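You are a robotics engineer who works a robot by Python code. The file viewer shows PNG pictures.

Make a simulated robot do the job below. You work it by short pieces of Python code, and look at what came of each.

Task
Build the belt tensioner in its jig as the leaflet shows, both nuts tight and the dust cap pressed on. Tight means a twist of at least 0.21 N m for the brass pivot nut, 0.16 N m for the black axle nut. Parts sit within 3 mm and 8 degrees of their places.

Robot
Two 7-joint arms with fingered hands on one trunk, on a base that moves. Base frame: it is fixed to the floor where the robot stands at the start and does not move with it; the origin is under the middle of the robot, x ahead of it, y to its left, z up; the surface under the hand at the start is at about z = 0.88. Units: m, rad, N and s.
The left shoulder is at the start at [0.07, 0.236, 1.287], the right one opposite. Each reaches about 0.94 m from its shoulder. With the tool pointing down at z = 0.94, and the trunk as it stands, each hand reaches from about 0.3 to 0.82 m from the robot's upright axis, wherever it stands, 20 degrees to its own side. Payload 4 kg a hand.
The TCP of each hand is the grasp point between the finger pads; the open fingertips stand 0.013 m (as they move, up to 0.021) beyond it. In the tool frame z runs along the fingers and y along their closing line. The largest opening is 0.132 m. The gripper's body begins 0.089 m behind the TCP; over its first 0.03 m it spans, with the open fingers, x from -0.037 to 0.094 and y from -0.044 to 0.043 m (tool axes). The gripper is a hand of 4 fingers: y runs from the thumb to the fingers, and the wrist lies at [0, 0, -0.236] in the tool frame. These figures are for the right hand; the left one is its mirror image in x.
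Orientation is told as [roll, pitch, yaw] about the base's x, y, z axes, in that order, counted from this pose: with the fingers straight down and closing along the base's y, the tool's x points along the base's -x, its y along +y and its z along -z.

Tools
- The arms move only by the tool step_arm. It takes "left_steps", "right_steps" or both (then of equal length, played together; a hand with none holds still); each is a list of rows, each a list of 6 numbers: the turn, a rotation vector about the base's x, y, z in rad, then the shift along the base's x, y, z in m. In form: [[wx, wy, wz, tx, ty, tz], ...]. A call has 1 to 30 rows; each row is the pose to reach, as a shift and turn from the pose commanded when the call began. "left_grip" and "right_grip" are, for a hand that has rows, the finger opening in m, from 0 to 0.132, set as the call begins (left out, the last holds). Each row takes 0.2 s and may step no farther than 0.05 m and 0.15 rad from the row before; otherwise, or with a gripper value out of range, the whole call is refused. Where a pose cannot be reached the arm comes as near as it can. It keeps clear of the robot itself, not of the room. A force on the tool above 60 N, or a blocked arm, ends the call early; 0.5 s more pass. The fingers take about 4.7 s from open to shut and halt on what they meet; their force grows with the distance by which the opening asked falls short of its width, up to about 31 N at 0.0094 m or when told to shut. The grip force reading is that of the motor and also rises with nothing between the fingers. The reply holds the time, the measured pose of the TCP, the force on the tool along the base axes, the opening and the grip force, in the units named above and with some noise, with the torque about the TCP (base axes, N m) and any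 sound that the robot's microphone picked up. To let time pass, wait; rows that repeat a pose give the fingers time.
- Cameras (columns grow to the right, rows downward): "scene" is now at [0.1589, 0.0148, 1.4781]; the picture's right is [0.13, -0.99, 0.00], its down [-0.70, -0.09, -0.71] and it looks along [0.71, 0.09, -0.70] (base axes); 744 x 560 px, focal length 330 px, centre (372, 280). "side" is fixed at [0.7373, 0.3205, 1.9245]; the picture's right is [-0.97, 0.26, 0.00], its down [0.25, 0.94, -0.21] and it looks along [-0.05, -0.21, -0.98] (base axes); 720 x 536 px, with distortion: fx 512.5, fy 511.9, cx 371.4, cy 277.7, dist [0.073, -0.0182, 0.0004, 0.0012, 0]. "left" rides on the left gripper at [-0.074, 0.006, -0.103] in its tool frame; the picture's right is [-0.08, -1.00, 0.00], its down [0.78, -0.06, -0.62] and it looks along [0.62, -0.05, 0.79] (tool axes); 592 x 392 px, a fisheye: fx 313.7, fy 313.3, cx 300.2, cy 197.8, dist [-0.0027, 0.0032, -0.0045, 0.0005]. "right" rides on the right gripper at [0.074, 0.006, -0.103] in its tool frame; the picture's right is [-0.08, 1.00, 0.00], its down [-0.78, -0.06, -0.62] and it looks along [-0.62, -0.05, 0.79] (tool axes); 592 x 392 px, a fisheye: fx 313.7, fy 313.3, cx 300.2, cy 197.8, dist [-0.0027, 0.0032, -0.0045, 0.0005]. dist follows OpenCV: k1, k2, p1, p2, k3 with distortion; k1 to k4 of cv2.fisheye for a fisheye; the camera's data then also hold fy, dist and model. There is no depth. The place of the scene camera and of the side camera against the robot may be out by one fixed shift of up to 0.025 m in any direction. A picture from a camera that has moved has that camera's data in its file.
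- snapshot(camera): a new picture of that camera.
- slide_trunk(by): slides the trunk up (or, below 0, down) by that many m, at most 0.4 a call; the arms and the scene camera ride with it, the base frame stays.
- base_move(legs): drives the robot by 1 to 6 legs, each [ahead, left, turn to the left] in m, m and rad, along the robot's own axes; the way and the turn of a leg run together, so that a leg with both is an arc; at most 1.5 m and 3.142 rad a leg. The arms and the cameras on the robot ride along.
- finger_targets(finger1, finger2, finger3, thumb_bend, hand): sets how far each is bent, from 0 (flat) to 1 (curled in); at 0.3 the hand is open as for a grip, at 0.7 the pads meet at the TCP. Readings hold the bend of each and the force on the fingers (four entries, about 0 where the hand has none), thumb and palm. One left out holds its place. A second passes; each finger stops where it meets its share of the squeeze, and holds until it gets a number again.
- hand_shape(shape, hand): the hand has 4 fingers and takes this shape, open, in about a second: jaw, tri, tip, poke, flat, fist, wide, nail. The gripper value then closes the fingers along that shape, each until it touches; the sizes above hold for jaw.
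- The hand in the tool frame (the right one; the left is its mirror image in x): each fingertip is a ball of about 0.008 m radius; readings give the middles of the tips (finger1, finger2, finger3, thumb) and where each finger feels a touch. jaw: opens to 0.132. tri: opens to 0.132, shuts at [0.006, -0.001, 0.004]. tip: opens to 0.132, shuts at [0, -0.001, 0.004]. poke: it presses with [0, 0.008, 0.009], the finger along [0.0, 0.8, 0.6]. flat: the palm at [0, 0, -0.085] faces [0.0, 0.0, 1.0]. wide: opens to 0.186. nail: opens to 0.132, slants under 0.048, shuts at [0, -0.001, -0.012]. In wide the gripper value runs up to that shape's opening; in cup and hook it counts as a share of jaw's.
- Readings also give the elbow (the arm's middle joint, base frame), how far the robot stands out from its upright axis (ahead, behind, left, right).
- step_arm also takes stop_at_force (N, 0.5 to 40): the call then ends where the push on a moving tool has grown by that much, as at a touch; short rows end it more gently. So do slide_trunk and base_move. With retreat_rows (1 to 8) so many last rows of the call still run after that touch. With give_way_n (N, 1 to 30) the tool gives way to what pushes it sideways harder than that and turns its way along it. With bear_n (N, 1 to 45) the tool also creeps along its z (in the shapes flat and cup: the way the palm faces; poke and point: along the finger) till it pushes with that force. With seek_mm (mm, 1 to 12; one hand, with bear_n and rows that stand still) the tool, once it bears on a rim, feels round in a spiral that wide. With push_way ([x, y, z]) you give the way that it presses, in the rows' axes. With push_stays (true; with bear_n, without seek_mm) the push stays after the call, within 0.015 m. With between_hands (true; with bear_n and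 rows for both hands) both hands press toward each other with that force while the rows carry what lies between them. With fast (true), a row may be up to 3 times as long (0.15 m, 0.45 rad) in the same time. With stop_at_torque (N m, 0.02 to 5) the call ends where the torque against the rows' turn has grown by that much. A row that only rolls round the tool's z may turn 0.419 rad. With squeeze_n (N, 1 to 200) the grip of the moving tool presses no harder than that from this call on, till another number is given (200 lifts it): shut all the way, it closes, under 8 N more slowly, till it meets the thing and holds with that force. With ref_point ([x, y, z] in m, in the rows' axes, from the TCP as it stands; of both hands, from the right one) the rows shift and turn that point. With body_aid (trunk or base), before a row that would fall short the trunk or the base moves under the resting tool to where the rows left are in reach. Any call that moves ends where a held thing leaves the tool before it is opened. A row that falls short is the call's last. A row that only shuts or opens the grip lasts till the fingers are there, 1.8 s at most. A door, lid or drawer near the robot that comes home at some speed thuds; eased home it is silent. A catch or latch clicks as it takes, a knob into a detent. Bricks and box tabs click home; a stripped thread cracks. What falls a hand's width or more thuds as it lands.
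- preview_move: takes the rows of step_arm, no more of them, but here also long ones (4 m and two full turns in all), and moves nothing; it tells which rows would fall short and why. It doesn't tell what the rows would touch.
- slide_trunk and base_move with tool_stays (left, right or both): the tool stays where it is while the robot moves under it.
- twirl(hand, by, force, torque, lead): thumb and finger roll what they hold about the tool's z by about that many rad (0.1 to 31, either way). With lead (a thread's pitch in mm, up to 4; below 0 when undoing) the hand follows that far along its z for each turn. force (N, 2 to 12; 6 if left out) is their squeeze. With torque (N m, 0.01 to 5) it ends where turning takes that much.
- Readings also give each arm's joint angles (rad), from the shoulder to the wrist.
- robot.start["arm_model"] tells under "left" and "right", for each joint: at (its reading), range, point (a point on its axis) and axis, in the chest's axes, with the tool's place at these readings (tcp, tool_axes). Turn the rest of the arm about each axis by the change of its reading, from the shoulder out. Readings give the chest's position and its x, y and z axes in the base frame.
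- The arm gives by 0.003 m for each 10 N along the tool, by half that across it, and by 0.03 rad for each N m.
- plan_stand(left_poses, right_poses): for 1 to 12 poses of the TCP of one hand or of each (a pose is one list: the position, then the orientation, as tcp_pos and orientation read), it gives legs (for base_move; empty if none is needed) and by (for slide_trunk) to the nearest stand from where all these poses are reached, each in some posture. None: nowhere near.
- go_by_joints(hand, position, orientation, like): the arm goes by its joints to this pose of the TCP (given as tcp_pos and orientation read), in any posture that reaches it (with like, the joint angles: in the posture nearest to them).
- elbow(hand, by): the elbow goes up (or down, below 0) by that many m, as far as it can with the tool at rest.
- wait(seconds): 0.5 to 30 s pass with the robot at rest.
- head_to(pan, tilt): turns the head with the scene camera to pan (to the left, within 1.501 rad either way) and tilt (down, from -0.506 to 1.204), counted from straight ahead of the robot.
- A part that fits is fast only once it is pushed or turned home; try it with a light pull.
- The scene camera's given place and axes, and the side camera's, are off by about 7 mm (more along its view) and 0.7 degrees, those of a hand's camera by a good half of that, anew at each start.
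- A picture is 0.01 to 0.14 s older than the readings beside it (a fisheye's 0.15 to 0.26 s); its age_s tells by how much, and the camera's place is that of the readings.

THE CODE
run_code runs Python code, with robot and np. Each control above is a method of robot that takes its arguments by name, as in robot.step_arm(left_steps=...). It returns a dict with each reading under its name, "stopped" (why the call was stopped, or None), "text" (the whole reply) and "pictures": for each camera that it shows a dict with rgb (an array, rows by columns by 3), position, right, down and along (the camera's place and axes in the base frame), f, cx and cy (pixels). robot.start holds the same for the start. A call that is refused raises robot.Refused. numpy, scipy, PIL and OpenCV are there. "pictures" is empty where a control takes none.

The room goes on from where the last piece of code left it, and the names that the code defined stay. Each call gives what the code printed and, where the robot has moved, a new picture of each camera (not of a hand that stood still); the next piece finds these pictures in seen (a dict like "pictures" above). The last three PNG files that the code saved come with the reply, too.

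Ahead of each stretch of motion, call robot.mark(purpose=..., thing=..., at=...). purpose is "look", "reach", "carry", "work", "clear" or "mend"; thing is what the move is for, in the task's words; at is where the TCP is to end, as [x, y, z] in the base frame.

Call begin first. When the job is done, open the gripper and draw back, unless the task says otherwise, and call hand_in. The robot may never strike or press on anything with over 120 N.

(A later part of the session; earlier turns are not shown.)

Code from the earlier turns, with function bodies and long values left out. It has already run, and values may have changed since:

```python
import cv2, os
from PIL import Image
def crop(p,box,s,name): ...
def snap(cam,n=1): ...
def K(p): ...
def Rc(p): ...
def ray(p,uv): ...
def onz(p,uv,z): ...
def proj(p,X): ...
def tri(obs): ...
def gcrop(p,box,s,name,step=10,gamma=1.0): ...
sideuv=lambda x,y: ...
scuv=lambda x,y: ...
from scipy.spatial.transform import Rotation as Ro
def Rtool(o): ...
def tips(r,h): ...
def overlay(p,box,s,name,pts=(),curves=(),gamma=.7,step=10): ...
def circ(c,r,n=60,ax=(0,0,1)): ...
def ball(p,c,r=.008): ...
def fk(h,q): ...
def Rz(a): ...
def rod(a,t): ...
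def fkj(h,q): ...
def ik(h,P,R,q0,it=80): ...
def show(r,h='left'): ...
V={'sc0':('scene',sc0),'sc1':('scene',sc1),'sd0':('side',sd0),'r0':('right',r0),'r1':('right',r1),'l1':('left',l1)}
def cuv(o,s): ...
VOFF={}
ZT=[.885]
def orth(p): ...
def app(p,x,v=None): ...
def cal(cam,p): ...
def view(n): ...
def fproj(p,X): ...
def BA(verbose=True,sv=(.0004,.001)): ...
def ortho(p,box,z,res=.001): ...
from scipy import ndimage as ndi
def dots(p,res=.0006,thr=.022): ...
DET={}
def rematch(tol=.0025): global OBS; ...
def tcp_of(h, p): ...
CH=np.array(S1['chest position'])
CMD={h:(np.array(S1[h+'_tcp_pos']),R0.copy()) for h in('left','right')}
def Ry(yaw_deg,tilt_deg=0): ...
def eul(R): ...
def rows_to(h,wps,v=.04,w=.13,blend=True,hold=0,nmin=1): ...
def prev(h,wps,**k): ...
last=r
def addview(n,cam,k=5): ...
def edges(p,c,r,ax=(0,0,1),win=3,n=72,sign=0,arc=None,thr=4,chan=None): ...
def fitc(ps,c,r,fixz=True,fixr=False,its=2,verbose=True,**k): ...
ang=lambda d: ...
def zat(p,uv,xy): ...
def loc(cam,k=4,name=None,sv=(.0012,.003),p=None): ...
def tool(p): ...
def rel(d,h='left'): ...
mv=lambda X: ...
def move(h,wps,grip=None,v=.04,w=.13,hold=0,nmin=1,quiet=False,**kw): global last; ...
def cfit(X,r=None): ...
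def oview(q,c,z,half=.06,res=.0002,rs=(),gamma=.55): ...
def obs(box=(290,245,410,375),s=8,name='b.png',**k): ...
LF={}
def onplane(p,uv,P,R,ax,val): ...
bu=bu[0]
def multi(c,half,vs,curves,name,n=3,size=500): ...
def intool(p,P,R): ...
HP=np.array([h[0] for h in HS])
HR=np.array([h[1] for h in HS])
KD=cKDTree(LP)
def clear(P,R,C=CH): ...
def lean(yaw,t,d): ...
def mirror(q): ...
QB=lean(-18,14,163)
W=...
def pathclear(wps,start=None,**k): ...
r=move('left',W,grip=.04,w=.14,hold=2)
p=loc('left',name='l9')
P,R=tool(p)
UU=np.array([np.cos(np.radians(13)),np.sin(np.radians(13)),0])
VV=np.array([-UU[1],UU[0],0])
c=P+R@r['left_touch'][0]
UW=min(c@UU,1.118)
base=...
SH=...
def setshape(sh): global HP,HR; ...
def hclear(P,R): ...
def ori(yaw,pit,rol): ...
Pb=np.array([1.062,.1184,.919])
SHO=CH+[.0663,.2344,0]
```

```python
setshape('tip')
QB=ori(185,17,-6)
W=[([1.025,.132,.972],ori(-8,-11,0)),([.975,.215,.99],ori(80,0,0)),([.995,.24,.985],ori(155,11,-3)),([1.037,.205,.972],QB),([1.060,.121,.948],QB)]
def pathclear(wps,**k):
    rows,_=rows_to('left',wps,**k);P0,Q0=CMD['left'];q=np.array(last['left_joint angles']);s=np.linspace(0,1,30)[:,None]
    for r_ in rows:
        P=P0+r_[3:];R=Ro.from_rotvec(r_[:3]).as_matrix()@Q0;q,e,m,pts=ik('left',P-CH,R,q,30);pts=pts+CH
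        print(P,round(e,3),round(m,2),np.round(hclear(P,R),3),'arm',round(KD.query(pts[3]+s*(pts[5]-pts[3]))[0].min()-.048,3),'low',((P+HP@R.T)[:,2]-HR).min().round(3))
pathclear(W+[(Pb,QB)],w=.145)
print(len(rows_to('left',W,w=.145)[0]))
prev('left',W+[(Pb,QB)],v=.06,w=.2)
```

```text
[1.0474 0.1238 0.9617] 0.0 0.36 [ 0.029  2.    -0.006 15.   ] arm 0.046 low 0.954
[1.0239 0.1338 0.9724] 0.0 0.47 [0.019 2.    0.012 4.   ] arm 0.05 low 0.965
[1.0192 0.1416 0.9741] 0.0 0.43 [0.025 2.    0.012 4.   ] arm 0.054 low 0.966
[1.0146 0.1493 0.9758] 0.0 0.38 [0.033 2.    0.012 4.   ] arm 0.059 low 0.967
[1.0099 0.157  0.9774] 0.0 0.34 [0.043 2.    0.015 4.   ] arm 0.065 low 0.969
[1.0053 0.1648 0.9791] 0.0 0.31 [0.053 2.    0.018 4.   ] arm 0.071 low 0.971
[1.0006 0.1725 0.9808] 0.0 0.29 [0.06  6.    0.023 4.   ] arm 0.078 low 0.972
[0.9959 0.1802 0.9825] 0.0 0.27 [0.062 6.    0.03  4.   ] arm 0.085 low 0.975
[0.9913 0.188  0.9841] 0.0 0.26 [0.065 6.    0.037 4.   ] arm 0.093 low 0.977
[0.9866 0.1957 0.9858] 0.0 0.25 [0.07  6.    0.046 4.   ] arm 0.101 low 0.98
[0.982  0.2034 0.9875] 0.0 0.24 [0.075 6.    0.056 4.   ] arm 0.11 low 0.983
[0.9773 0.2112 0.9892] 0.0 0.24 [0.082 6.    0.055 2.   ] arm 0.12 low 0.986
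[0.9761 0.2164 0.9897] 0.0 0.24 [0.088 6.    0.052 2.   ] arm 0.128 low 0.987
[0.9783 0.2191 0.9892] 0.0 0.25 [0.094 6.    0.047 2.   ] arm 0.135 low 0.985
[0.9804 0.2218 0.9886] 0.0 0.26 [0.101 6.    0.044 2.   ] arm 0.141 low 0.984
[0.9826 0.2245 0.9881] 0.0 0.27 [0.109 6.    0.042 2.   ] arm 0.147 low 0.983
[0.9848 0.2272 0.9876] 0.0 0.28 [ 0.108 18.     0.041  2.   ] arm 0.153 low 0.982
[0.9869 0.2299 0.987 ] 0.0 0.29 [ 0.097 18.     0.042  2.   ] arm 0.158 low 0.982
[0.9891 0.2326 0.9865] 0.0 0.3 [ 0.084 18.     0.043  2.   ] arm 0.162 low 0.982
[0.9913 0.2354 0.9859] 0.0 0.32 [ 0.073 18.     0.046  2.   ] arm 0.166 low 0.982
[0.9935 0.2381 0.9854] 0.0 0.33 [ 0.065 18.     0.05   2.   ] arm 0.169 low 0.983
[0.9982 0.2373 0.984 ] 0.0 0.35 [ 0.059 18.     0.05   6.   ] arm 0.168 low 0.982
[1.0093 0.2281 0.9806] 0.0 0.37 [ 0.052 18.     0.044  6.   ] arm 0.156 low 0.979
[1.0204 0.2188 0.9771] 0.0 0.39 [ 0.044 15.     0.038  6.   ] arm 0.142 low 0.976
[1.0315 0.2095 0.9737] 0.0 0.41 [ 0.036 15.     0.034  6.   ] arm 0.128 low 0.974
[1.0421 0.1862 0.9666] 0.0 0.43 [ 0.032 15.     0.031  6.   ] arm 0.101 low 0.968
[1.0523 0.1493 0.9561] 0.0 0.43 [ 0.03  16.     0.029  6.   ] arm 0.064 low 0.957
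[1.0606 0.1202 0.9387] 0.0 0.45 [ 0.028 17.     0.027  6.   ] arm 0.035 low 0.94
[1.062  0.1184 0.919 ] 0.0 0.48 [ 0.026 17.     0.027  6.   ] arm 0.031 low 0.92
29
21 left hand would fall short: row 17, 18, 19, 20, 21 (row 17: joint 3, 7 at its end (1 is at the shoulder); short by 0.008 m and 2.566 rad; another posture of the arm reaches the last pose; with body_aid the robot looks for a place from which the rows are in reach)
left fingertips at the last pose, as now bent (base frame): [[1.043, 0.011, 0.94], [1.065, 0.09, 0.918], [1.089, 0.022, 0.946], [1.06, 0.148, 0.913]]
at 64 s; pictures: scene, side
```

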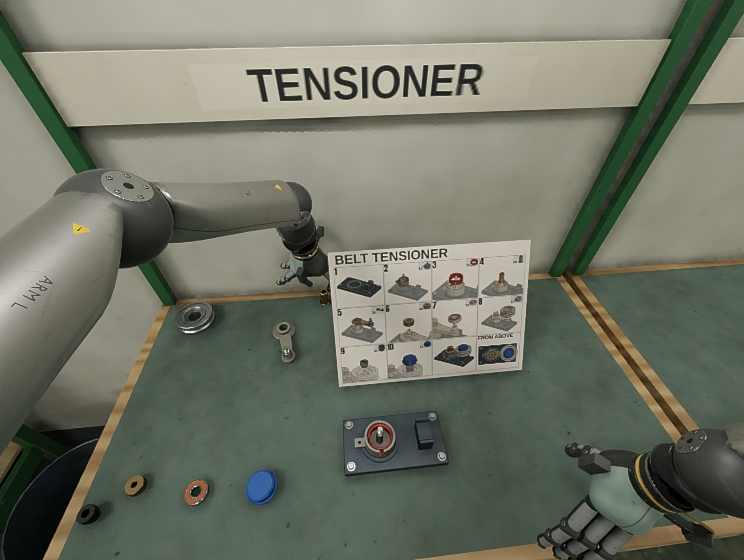

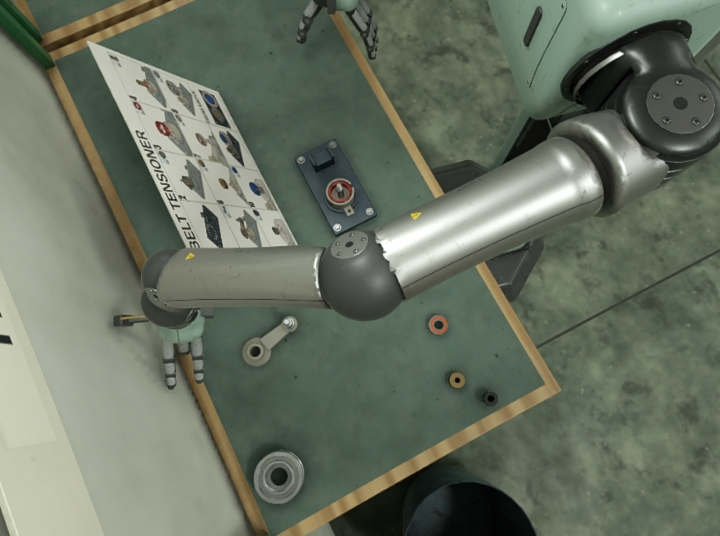

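```python
W[0]=([1.026,.138,.968],ori(-8,-12,0))
robot.mark(purpose='mend',thing='brass bush of the tensioner',at=W[2][0])
r=move('left',W[:3],w=.145)
print(r['robot x, y, heading'],r['chest position'],r['left_elbow'])
prev('left',W[3:]+[(Pb,QB)])
```

```text
t 69.2 stopped: None
   tcp_pos [0.9941, 0.2383, 0.9846]
   orientation [0.047, 0.192, 2.713]
   contact_force [0.4, 0.4, -0.6]
   wrist_torque [0.0, 0.01, 0.01]
   finger_gap 0.0396
   gripper_force 0.1
   finger forces [0.0, 0.0, 0.1, 0.0, 0.1, 0.0]
   fingertips [[-0.0234, 0.1027, -0.0124], [0.0004, 0.0284, 0.0054], [0.022, 0.1007, -0.0112], [-0.0004, -0.0292, 0.0042]]
   joint angles [1.388, 0.67, -1.524, 0.96, -1.246, -0.003, -0.162]
  * left joints allow a turn about the tool's z of [3.316, -3.316]
   cmd [0.995 0.24  0.985] [0.0533 0.1917 2.7154]
[0.3124, -0.0996, -0.0] [0.3148, -0.1003, 1.3891] [0.6707, 0.3288, 1.3367]
9 every row is in reach
left fingertips at the last pose, as now bent (base frame): [[1.044, 0.016, 0.935], [1.065, 0.09, 0.918], [1.088, 0.022, 0.947], [1.06, 0.148, 0.913]]
at 69 s; pictures: scene, right, left, side
```

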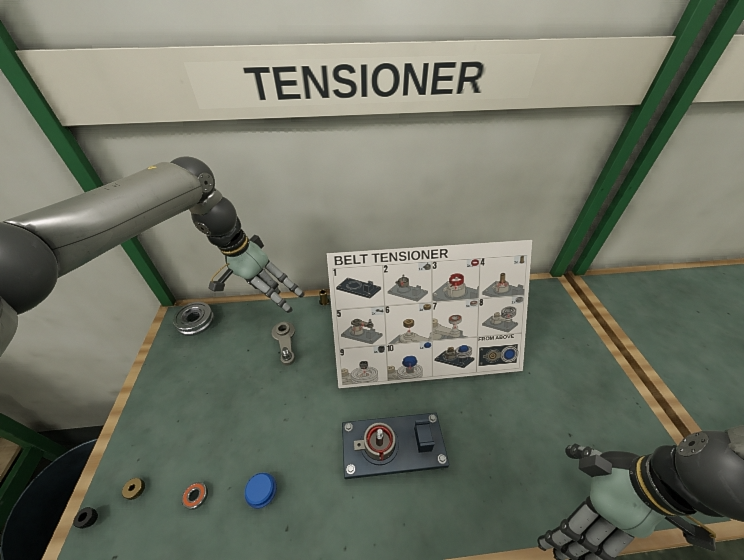

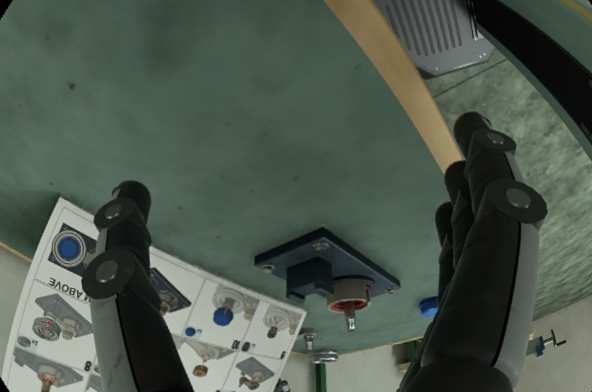

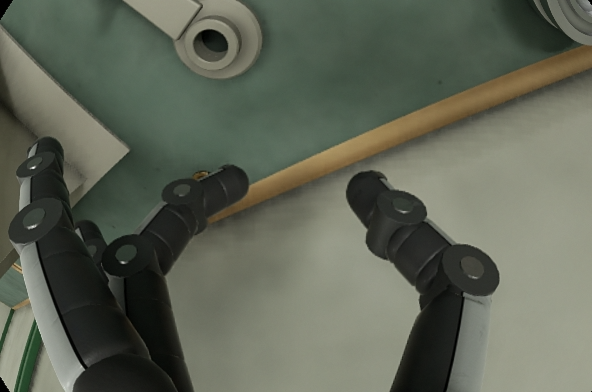

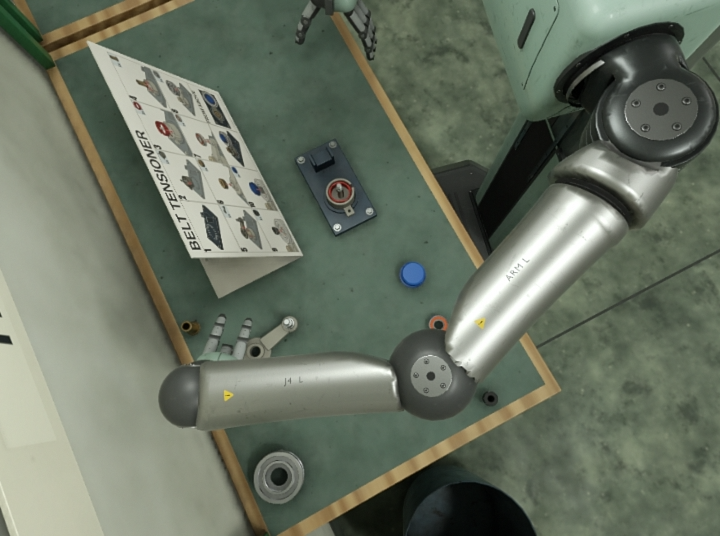

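```python
robot.mark(purpose='reach',thing='brass bush of the tensioner',at=[1.061,.1184,.92])
r=move('left',[W[3],([1.058,.126,.953],QB),([1.060,.119,.947],QB)],v=.025,hold=2)
p=loc('left');P,R=tool(p);print(P,eul(R))
x=fitc(p,bu,.01,sign=-1,chan=(1,0,-1),win=4,arc=[(-180,-80),(80,180)],fixr=True)
overlay(p,(200,50,420,270),5,'a.png',curves=[circ(bu,.01,40),circ([*bu[:2],ZT[0]],.0135,40)]+[ball(p,P+R@t) for t in r['left_fingertips']]);
```

```text
t 71.6 stopped: None
   tcp_pos [1.0588, 0.1186, 0.9471]
   orientation [0.098, 0.294, -3.025]
   contact_force [0.4, -0.1, -1.0]
   wrist_torque [0.01, 0.01, -0.02]
   finger_gap 0.0396
   gripper_force 0.0
   finger forces [0.1, 0.0, 0.0, 0.0, 0.1, 0.1]
   fingertips [[-0.0234, 0.1027, -0.0124], [0.0004, 0.0284, 0.0054], [0.022, 0.1007, -0.0112], [-0.0004, -0.0292, 0.0042]]
   joint angles [1.281, 0.382, -1.419, 0.787, -1.086, -0.255, 0.391]
  * left_mean force [0.13, -0.32, -0.61]
  * left joints allow a turn about the tool's z of [4.189, -6.283]
   cmd [1.06  0.119 0.947] [ 0.1095  0.295  -3.0224]
left dots 0 of 4 off [0. 0. 0. 0. 0. 0.] err 0
[1.0575 0.1193 0.9468] [ 0.0999  0.2946 -3.0222]
circle [1.0572 0.1217 0.9231 0.01  ] n 26 med px 0.23
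at 72 s; pictures: scene, left, side, a.png
```

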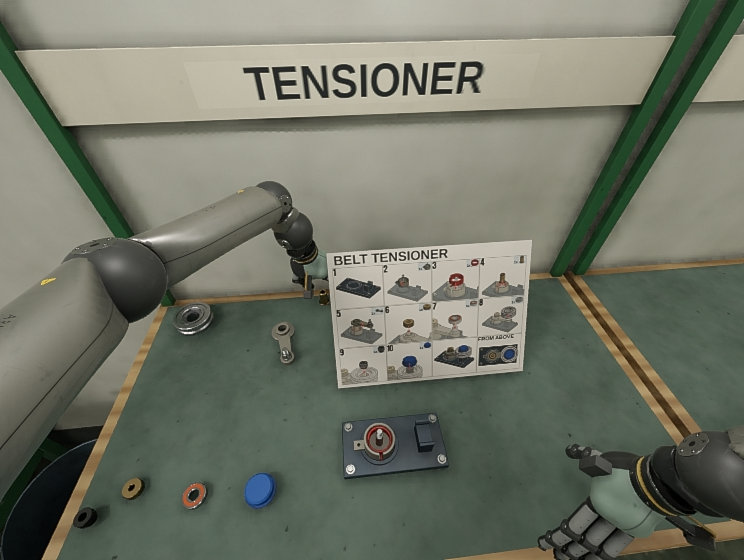

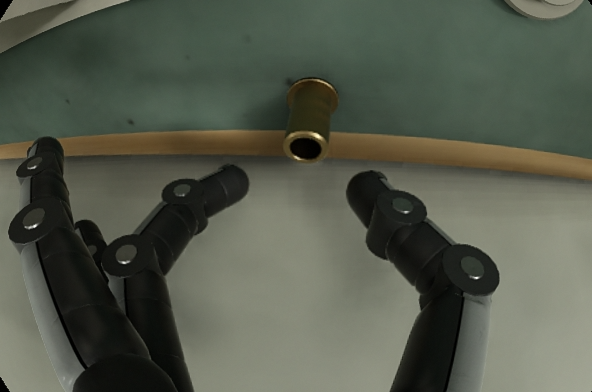

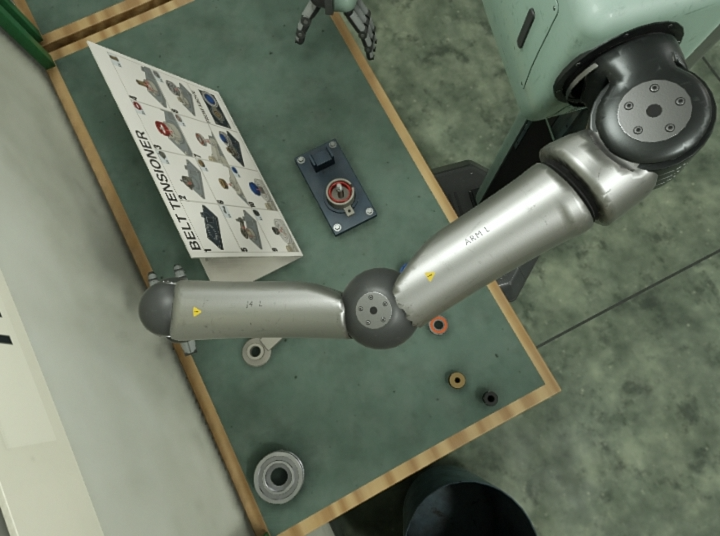

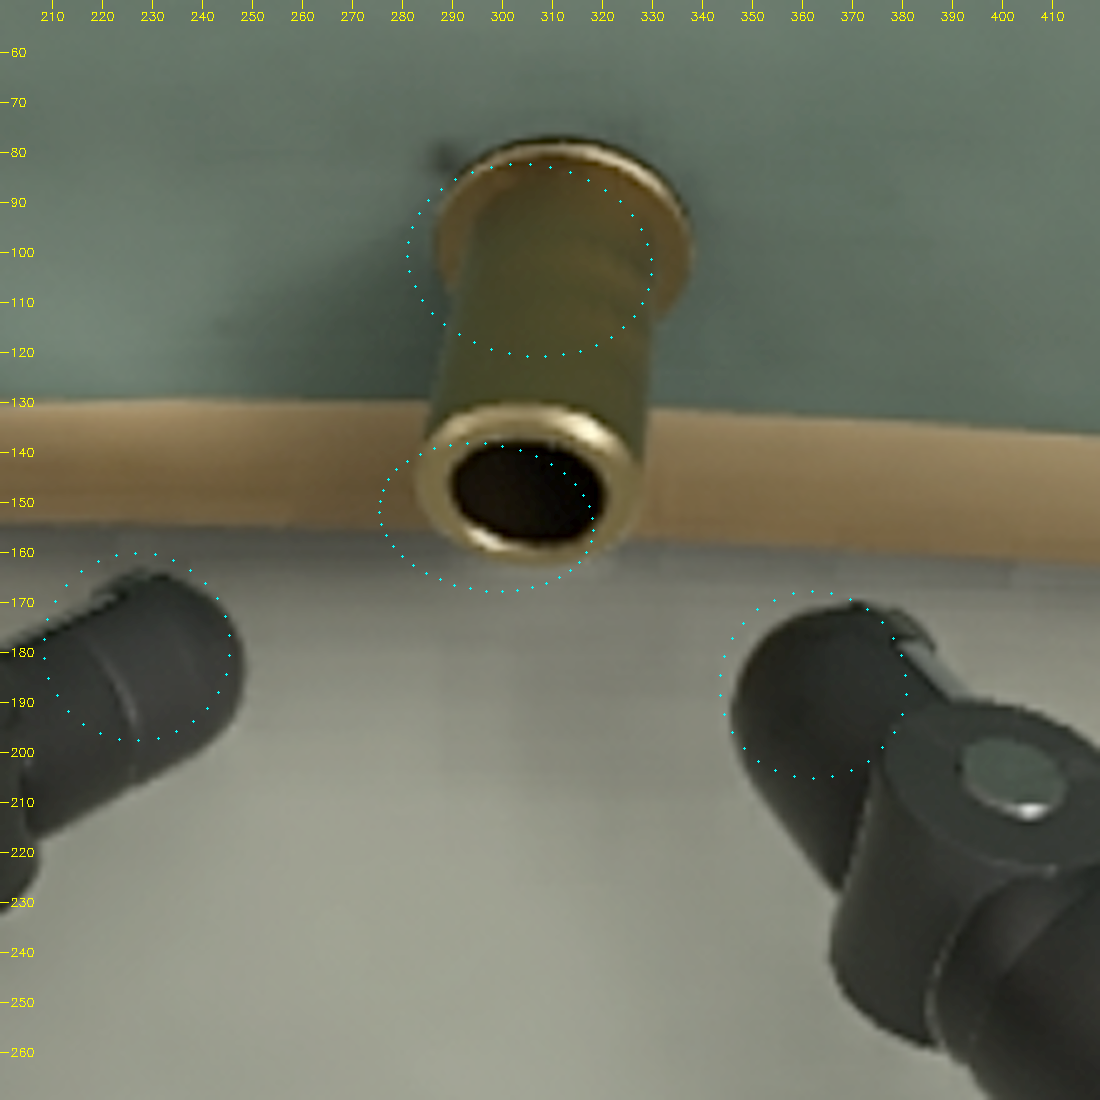

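```python
GC=np.array([.001,-.0015,.0045])
d=np.r_[x[:2],.915]-(P+R@GC);print(d)
r=move('left',[(rel([d[0],d[1],-.01]),None),(rel(d),None)],v=.01,hold=1)
p=loc('left');P,R=tool(p);print(P,eul(R))
Image.fromarray(gcrop(p,(200,70,420,260),5,None,gamma=.7)).save('a.png')
def dark(p,uv,rad=14,thr=None):
    g=p['rgb'].astype(float).mean(2);u,v=int(uv[0]),int(uv[1]);w=g[v-rad:v+rad,u-rad:u+rad];j=np.unravel_index(cv2.GaussianBlur(w,(0,0),2).argmin(),w.shape)
    thr=w.min()+.3*(np.percentile(w,90)-w.min()) if thr is None else thr
    lab,_=ndi.label(g<thr);m=ndi.binary_fill_holes(lab==lab[v-rad+j[0],u-rad+j[1]]);c=ndi.center_of_mass(m);return np.array(c[::-1]),m.sum()
u,a=dark(p,fproj(p,P+R@GC+[0,0,.008])[0],22);print(u,a)
x=fitc(p,onz(p,u,bu[2]),.0072,sign=1,win=4);print(R.T@(x[:3]-[0,0,.008]-P))
```

```text
[-0.0025  0.0011 -0.0277]
t 73.0 stopped: None
   tcp_pos [1.0555, 0.119, 0.9211]
   orientation [0.098, 0.294, -3.025]
   contact_force [-0.3, 0.2, 0.6]
   wrist_torque [-0.02, 0.02, 0.0]
   finger_gap 0.0396
   gripper_force 0.1
   finger forces [0.0, 0.0, 0.0, 0.0, 0.0, 0.0]
   fingertips [[-0.0234, 0.1027, -0.0124], [0.0004, 0.0284, 0.0054], [0.022, 0.1007, -0.0112], [-0.0004, -0.0292, 0.0042]]
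   joint angles [1.244, 0.36, -1.431, 0.733, -1.031, -0.241, 0.356]
  * left joints allow a turn about the tool's z of [4.014, -6.283]
   cmd [1.0575 0.1201 0.9193] [ 0.1095  0.295  -3.0224]
left dots 3 of 4 off [ 0.0016 -0.0031  0.0003  0.0008  0.0006 -0.0004] err 0.55
[1.0588 0.1169 0.9205] [ 0.1005  0.2971 -3.0241]
[295.2292 199.4547] 541
circle [1.0624 0.1185 0.9231 0.0072] n 72 med px 0.24
[ 0.002  -0.0018  0.0062]
at 73 s; pictures: scene, left, side, a.png
```

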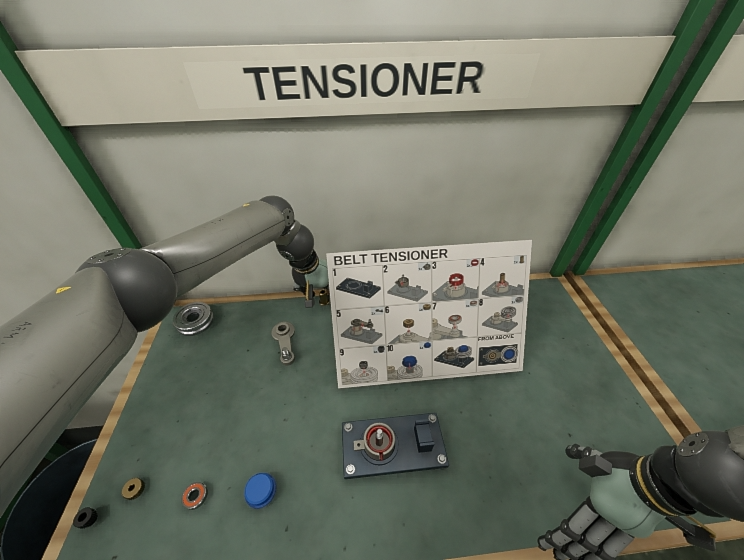

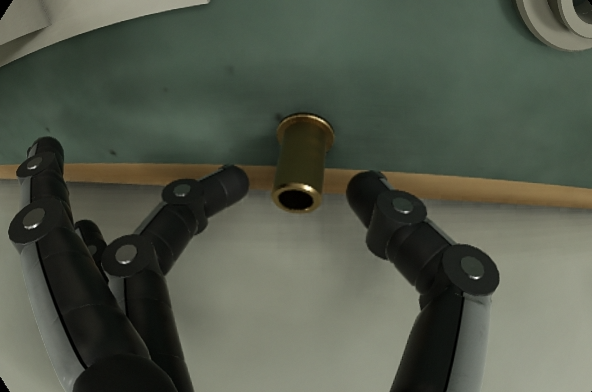

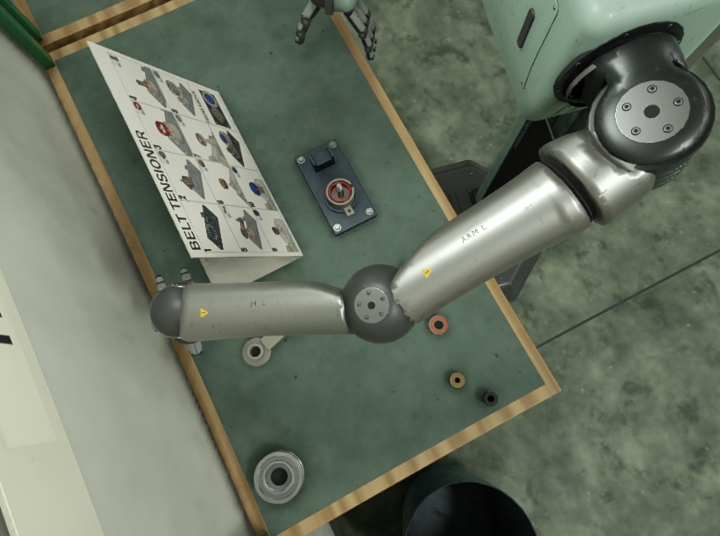

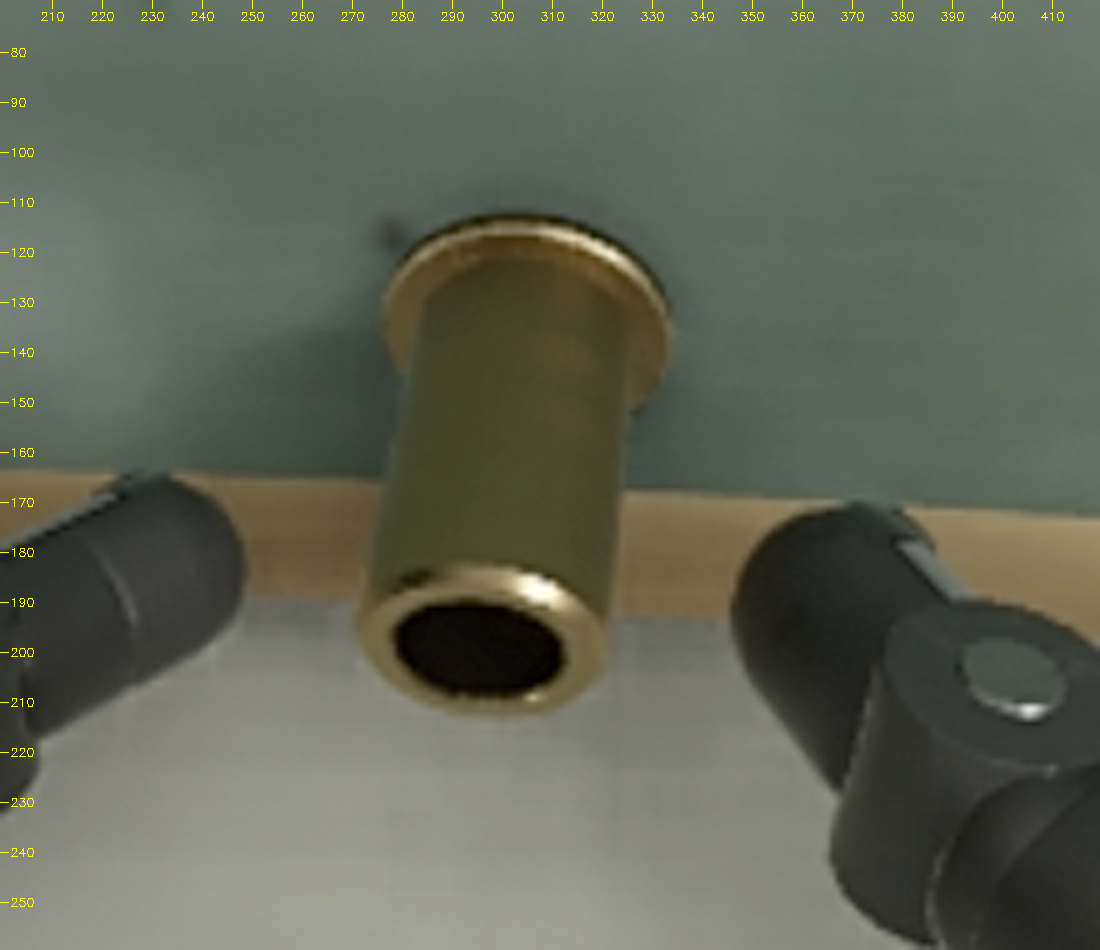

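```python
r=move('left',[(rel([.001,0,-.002]),None)],grip=.013,hold=6)
pg=loc('left');Pg,Rg=tool(pg);print(Pg,eul(Rg))
assert r['left_finger forces'][4]>5
robot.mark(purpose='carry',thing='brass bush of the tensioner',at=[.705,-.073,.94])
r=move('left',[(rel([0,.002,.012]),None)],nmin=3,hold=1)
p=loc('left');P,R=tool(p)
Image.fromarray(np.concatenate([gcrop(q,(220,90,390,250),5,None,step=20,gamma=.7) for q in (pg,p)],1)).save('a.png')
```

```text
t 74.9 stopped: None
   tcp_pos [1.058, 0.1198, 0.9194]
   orientation [0.098, 0.294, -3.025]
   contact_force [0.7, 0.1, -0.4]
   wrist_torque [-0.01, 0.01, -0.02]
   finger_gap 0.0179
   gripper_force 15.9
   finger forces [0.1, 16.3, 0.0, 0.0, 16.5, 0.1]
   fingertips [[-0.0226, 0.0893, -0.0013], [0.0001, 0.0164, 0.0038], [0.0234, 0.0854, 0.0013], [-0.0006, -0.0161, 0.0033]]
   joint angles [1.243, 0.356, -1.433, 0.726, -1.028, -0.239, 0.351]
  * left_mean force [0.02, -0.11, -0.12]
  * left_touch [None, [0.0012, 0.0106, 0.0043], None, [0.0006, -0.0102, 0.0044]]
  * left joints allow a turn about the tool's z of [4.014, -6.283]
   cmd [1.0585 0.1201 0.9173] [ 0.1095  0.295  -3.0224]
left dots 3 of 5 off [ 0.0017 -0.0023  0.0003 -0.0002  0.0006 -0.0001] err 0.41
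[1.0593 0.1182 0.9196] [ 0.0998  0.2949 -3.0237]
t 75.9 stopped: None
   tcp_pos [1.0581, 0.1226, 0.9305]
   orientation [0.1, 0.294, -3.025]
   contact_force [-0.9, 0.8, -0.3]
   wrist_torque [0.0, 0.01, 0.02]
   finger_gap 0.017
   gripper_force 13.4
   finger forces [0.1, 13.0, 0.0, 0.1, 13.1, 0.0]
   fingertips [[-0.0231, 0.0776, 0.003], [0.0005, 0.0158, 0.006], [0.0233, 0.0761, 0.0041], [0.0001, -0.0175, 0.0026]]
   joint angles [1.279, 0.379, -1.482, 0.771, -1.04, -0.208, 0.401]
  * left_touch [None, [0.0014, 0.0112, 0.0046], None, [0.0007, -0.0092, 0.0036]]
  * left joints allow a turn about the tool's z of [4.014, -6.283]
   cmd [1.0585 0.1221 0.9293] [ 0.1095  0.295  -3.0224]
left dots 2 of 4 off [ 0.001  -0.0006  0.0009  0.0008  0.0012 -0.0006] err 0.13
at 76 s; pictures: scene, left, side, a.png
```

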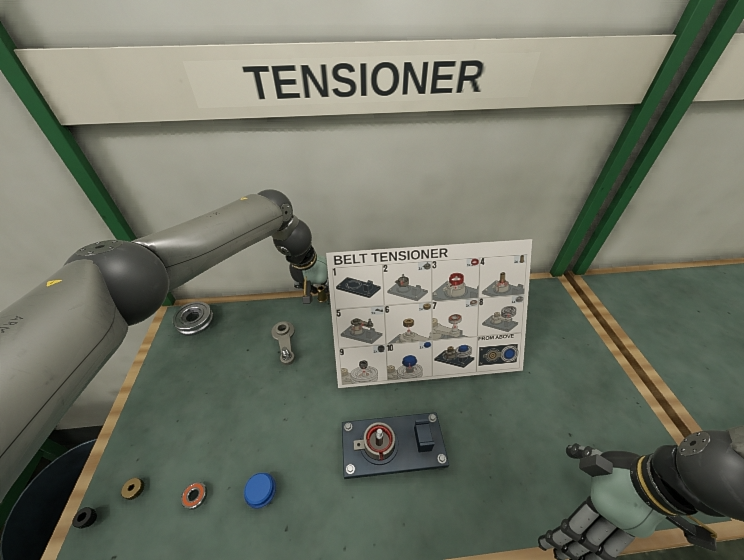

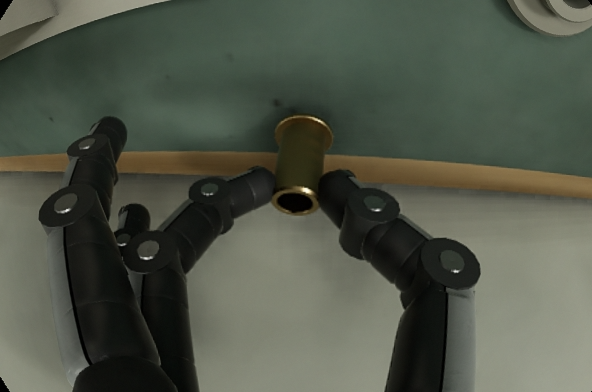

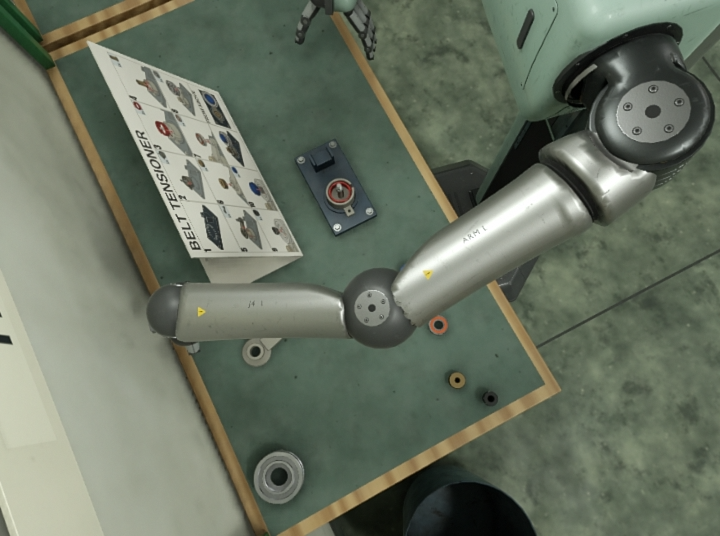

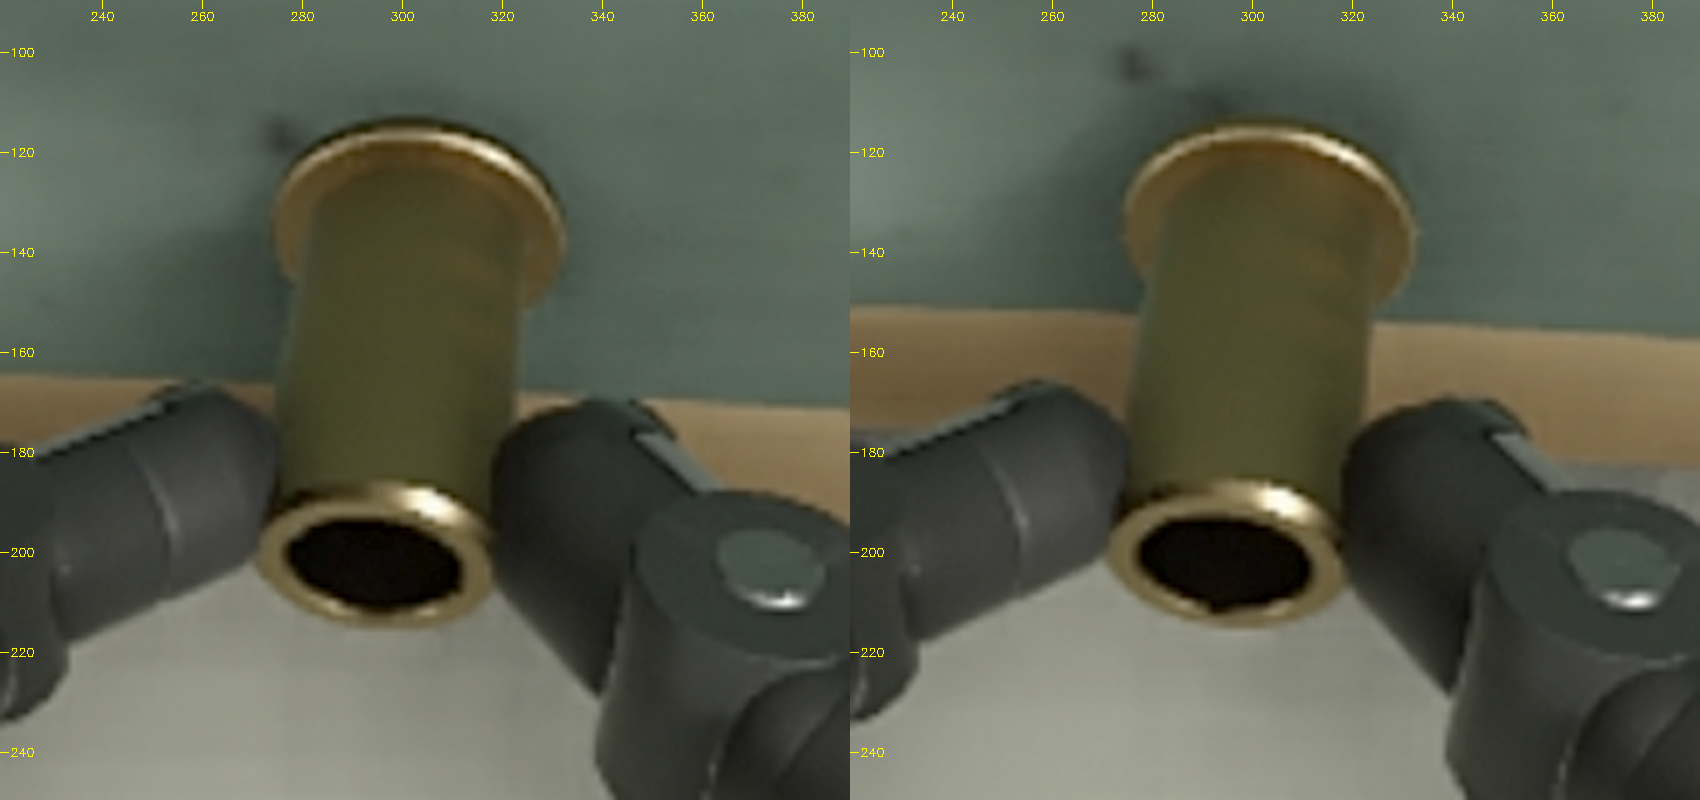

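```python
u,a=dark(pg,(294,202),18);bt=fitc(pg,onz(pg,u,bu[2]),.0072,sign=1,win=3)[:3];bb=np.r_[bt[:2],ZT[0]]
HJ=np.array([.7051,-.0728,.9262])
dR=Rz(np.radians(-55));Q=dR@QB;T=HJ+[0,0,.033+.010]-dR@(bb-Pg)+[0,.002,0];print(T)
W=[([1.037,.205,.972],QB),([.94,.225,1.0],Rz(-.25)@QB),([.79,.17,1.01],Rz(-.75)@QB),(T+[.006,.02,.004],Q),(T,Q)]
rows,_=rows_to('left',W,v=.03);P0,Q0=CMD['left']
cl=np.array([hclear(P0+r_[3:],Ro.from_rotvec(r_[:3]).as_matrix()@Q0) for r_ in rows]);print(len(rows),cl[:,0].round(3),cl[:,2].min());assert cl[:,[0,2]].min()>.02
r=move('left',W,v=.03,grip=.010,hold=2)
p=loc('left');pr=loc('right');P,R=tool(p);print(P,eul(R),mv(bb),mv(bt))
x=fitc(p,HJ,.029,sign=-1,win=4,fixr=True,fixz=False,arc=[(-100,100)])
cv=[mv(circ(bt,.0104,40)),mv(circ(bb+[0,0,.001],.014,40)),circ(HJ,.029)]
overlay(p,(220,30,400,240),5,'a.png',curves=cv+[circ(HJ+[0,0,.033],.005,20)]);obs(curves=cv,pts=[HJ+[0,0,.033]],box=(300,285,400,385),s=10)
```

```text
circle [1.0637 0.1198 0.9231 0.0072] n 69 med px 0.48
[ 0.7012 -0.0681  1.0052]
22 [0.025 0.028 0.03  0.035 0.034 0.041 0.051 0.062 0.052 0.059 0.079 0.106 0.129 0.136 0.125 0.112 0.105 0.104 0.111 0.123 0.135 0.14 ] 0.029473704086280823
t 81.3 stopped: None
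   tcp_pos [0.7006, -0.0694, 1.0067]
   orientation [0.106, 0.298, 2.302]
   contact_force [-0.1, -0.5, -0.6]
   wrist_torque [-0.02, 0.02, 0.01]
   finger_gap 0.017
   gripper_force 23.3
   finger forces [0.0, 20.3, 0.0, 0.0, 20.5, 0.1]
   fingertips [[-0.0235, 0.0777, 0.0041], [0.0001, 0.0144, 0.0047], [0.0233, 0.0761, 0.0041], [-0.0001, -0.0157, 0.0031]]
   joint angles [1.354, 0.588, -1.627, 2.222, -1.234, -0.375, 0.681]
  * left_mean force [-0.01, -0.19, -0.72]
  * left_touch [None, [0.0011, 0.0113, 0.0046], None, [0.001, -0.0105, 0.0045]]
  * left joints allow a turn about the tool's z of [3.665, -2.269]
   cmd [ 0.7012 -0.0681  1.0052] [0.1095 0.295  2.3009]
left dots 11 of 11 off [ 0.0002 -0.0028  0.0012  0.0031  0.0021  0.0006] err 0.25
right dots 17 of 17 off [ 0.0004 -0.0007  0.0002  0.0026  0.001  -0.0007] err 0.2
[ 0.6994 -0.0708  1.0063] [0.1062 0.2999 2.2983] [ 0.7032 -0.0738  0.9703] [ 0.7033 -0.0735  1.0097]
circle [ 0.7051 -0.0729  0.9263  0.029 ] n 38 med px 0.13
at 81 s; pictures: scene, left, side, a.png, b.png
```

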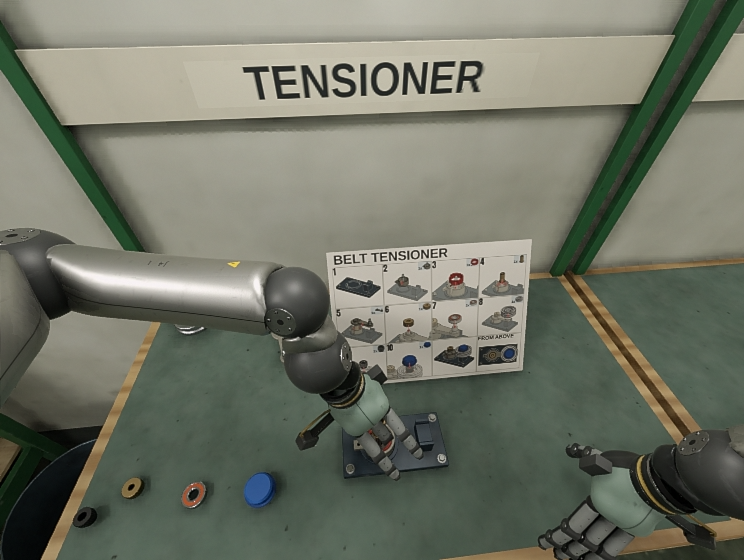

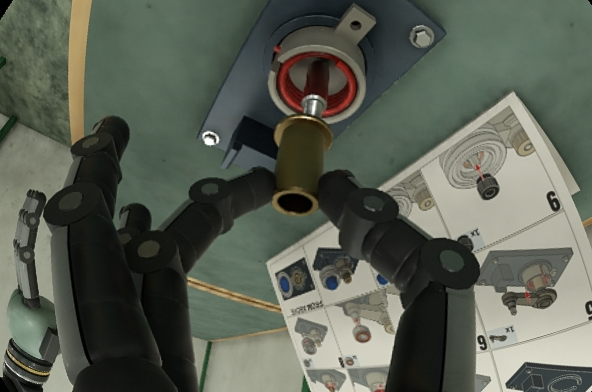

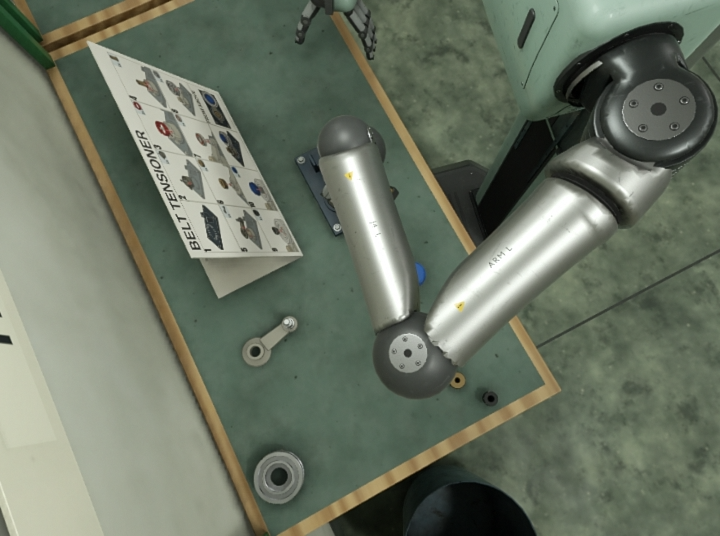

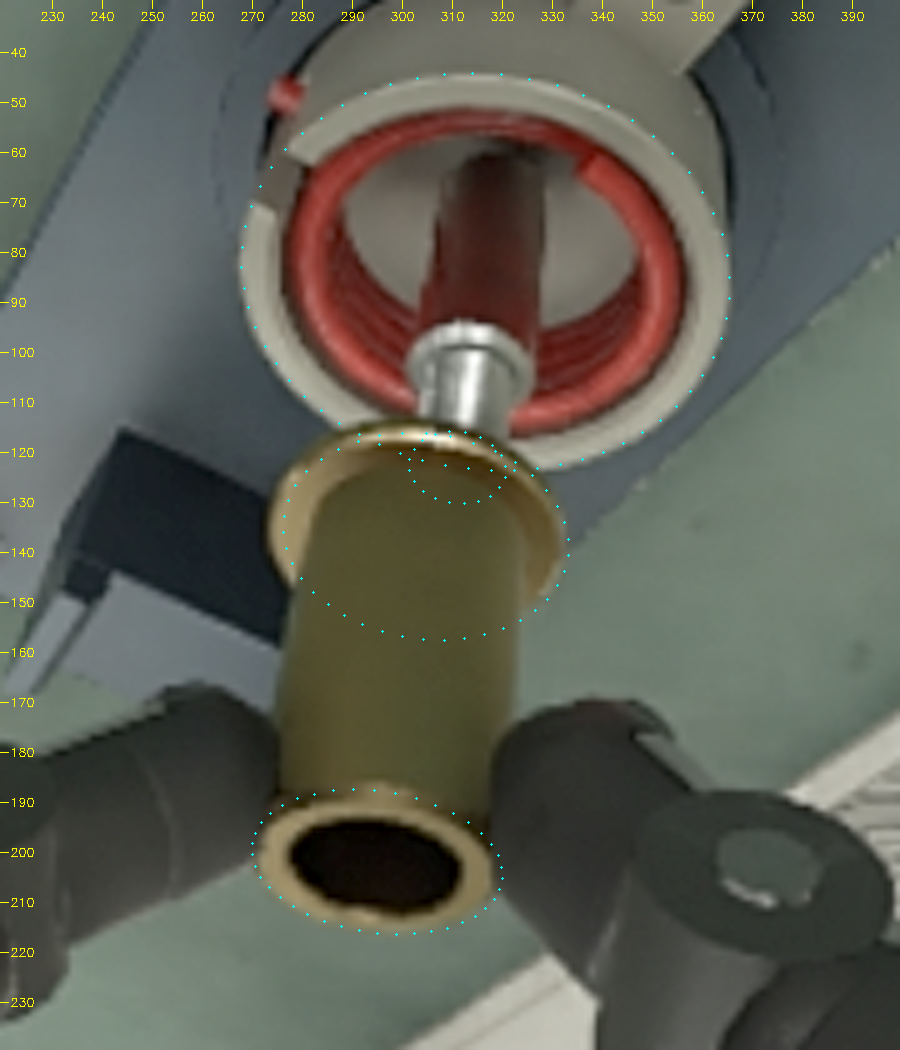

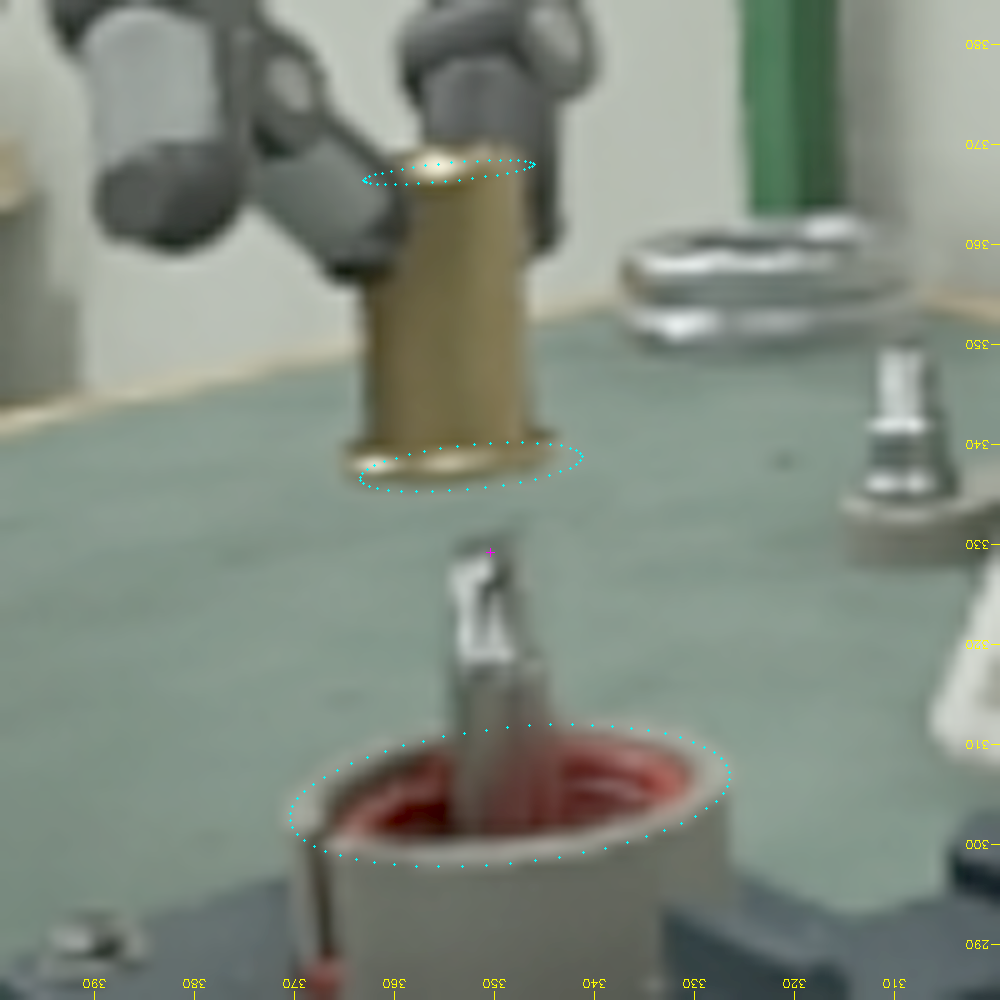

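```python
def ouv(box,s): return lambda x,y:(box[2]-x/s-.5,box[3]-y/s-.5)
g=ouv((300,285,400,385),10)
u,a=dark(p,(294,202),16)
ft=fitc(p,mv(bb)+[-.001,0,.002],.0142,sign=-1,chan=(1,0,-1),win=3,arc=[(-110,110)])
tt=fitc(p,onz(p,u,1.0097),.0072,sign=1)
A=tri([(p,fproj(p,tt[:3])[0]),(pr,g(449,165))]);Bf=tri([(p,fproj(p,ft[:3])[0]),(pr,g(450,457))]);print(A,Bf)
# horizontal profiles in a rectified observer view
def elev(q,c,hw,z0,z1,res=.0002):
    d=(np.array(c)-q['position']);d[2]=0;d/=np.linalg.norm(d);e=np.array([d[1],-d[0],0])
    a=np.arange(-hw,hw+res/2,res);z=np.arange(z1,z0,-res);X=np.array([c[0],c[1],0])+a[None,:,None]*e+z[:,None,None]*np.array([0,0,1])
    u=fproj(q,X.reshape(-1,3)).reshape(len(z),len(a),2).astype(np.float32)
    o=cv2.remap(q['rgb'],u[...,0],u[...,1],cv2.INTER_CUBIC);return o,a,z,e
def elevim(q,c,hw,z0,z1,res=.0001,xs=(0,),gamma=.7):
    o,a,z,e=elev(q,c,hw,z0,z1,res);o=np.ascontiguousarray((255*(o/255)**gamma).astype(np.uint8))
    for x_ in xs:
        for s_ in (-1,1): o[::8,int(round((s_*x_+hw)/res))]=(0,255,255);o[1::8,int(round((s_*x_+hw)/res))]=(0,255,255)
    for zz in np.arange(np.ceil(z0*200)/200,z1,.005):
        y=int((z1-zz)/res);cv2.line(o,(0,y),(10,y),(255,255,0),1);cv2.putText(o,f'{zz:.3f}',(12,y+4),0,.4,(255,255,0),1)
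    print('right is',e);return o
Image.fromarray(np.concatenate([elevim(q,HJ,.035,.92,1.02,xs=(0,.0104)) for q in (pr,p)],1)).save('a.png')
```

```text
circle [ 0.7018 -0.0733  0.9723  0.0143] n 44 med px 0.27
circle [ 0.7036 -0.0738  1.0097  0.0073] n 72 med px 0.22
(array([ 0.7032, -0.0732,  1.0105]), [np.float64(0.0002787133931710351), np.float64(0.0002787133931708996)]) (array([ 0.7011, -0.0726,  0.9729]), [np.float64(0.0002643708743168024), np.float64(0.00026437087431669185)])
right is [ 0.9568 -0.2906  0.    ]
right is [-0.7756 -0.6313  0.    ]
at 81 s; pictures: a.png
```

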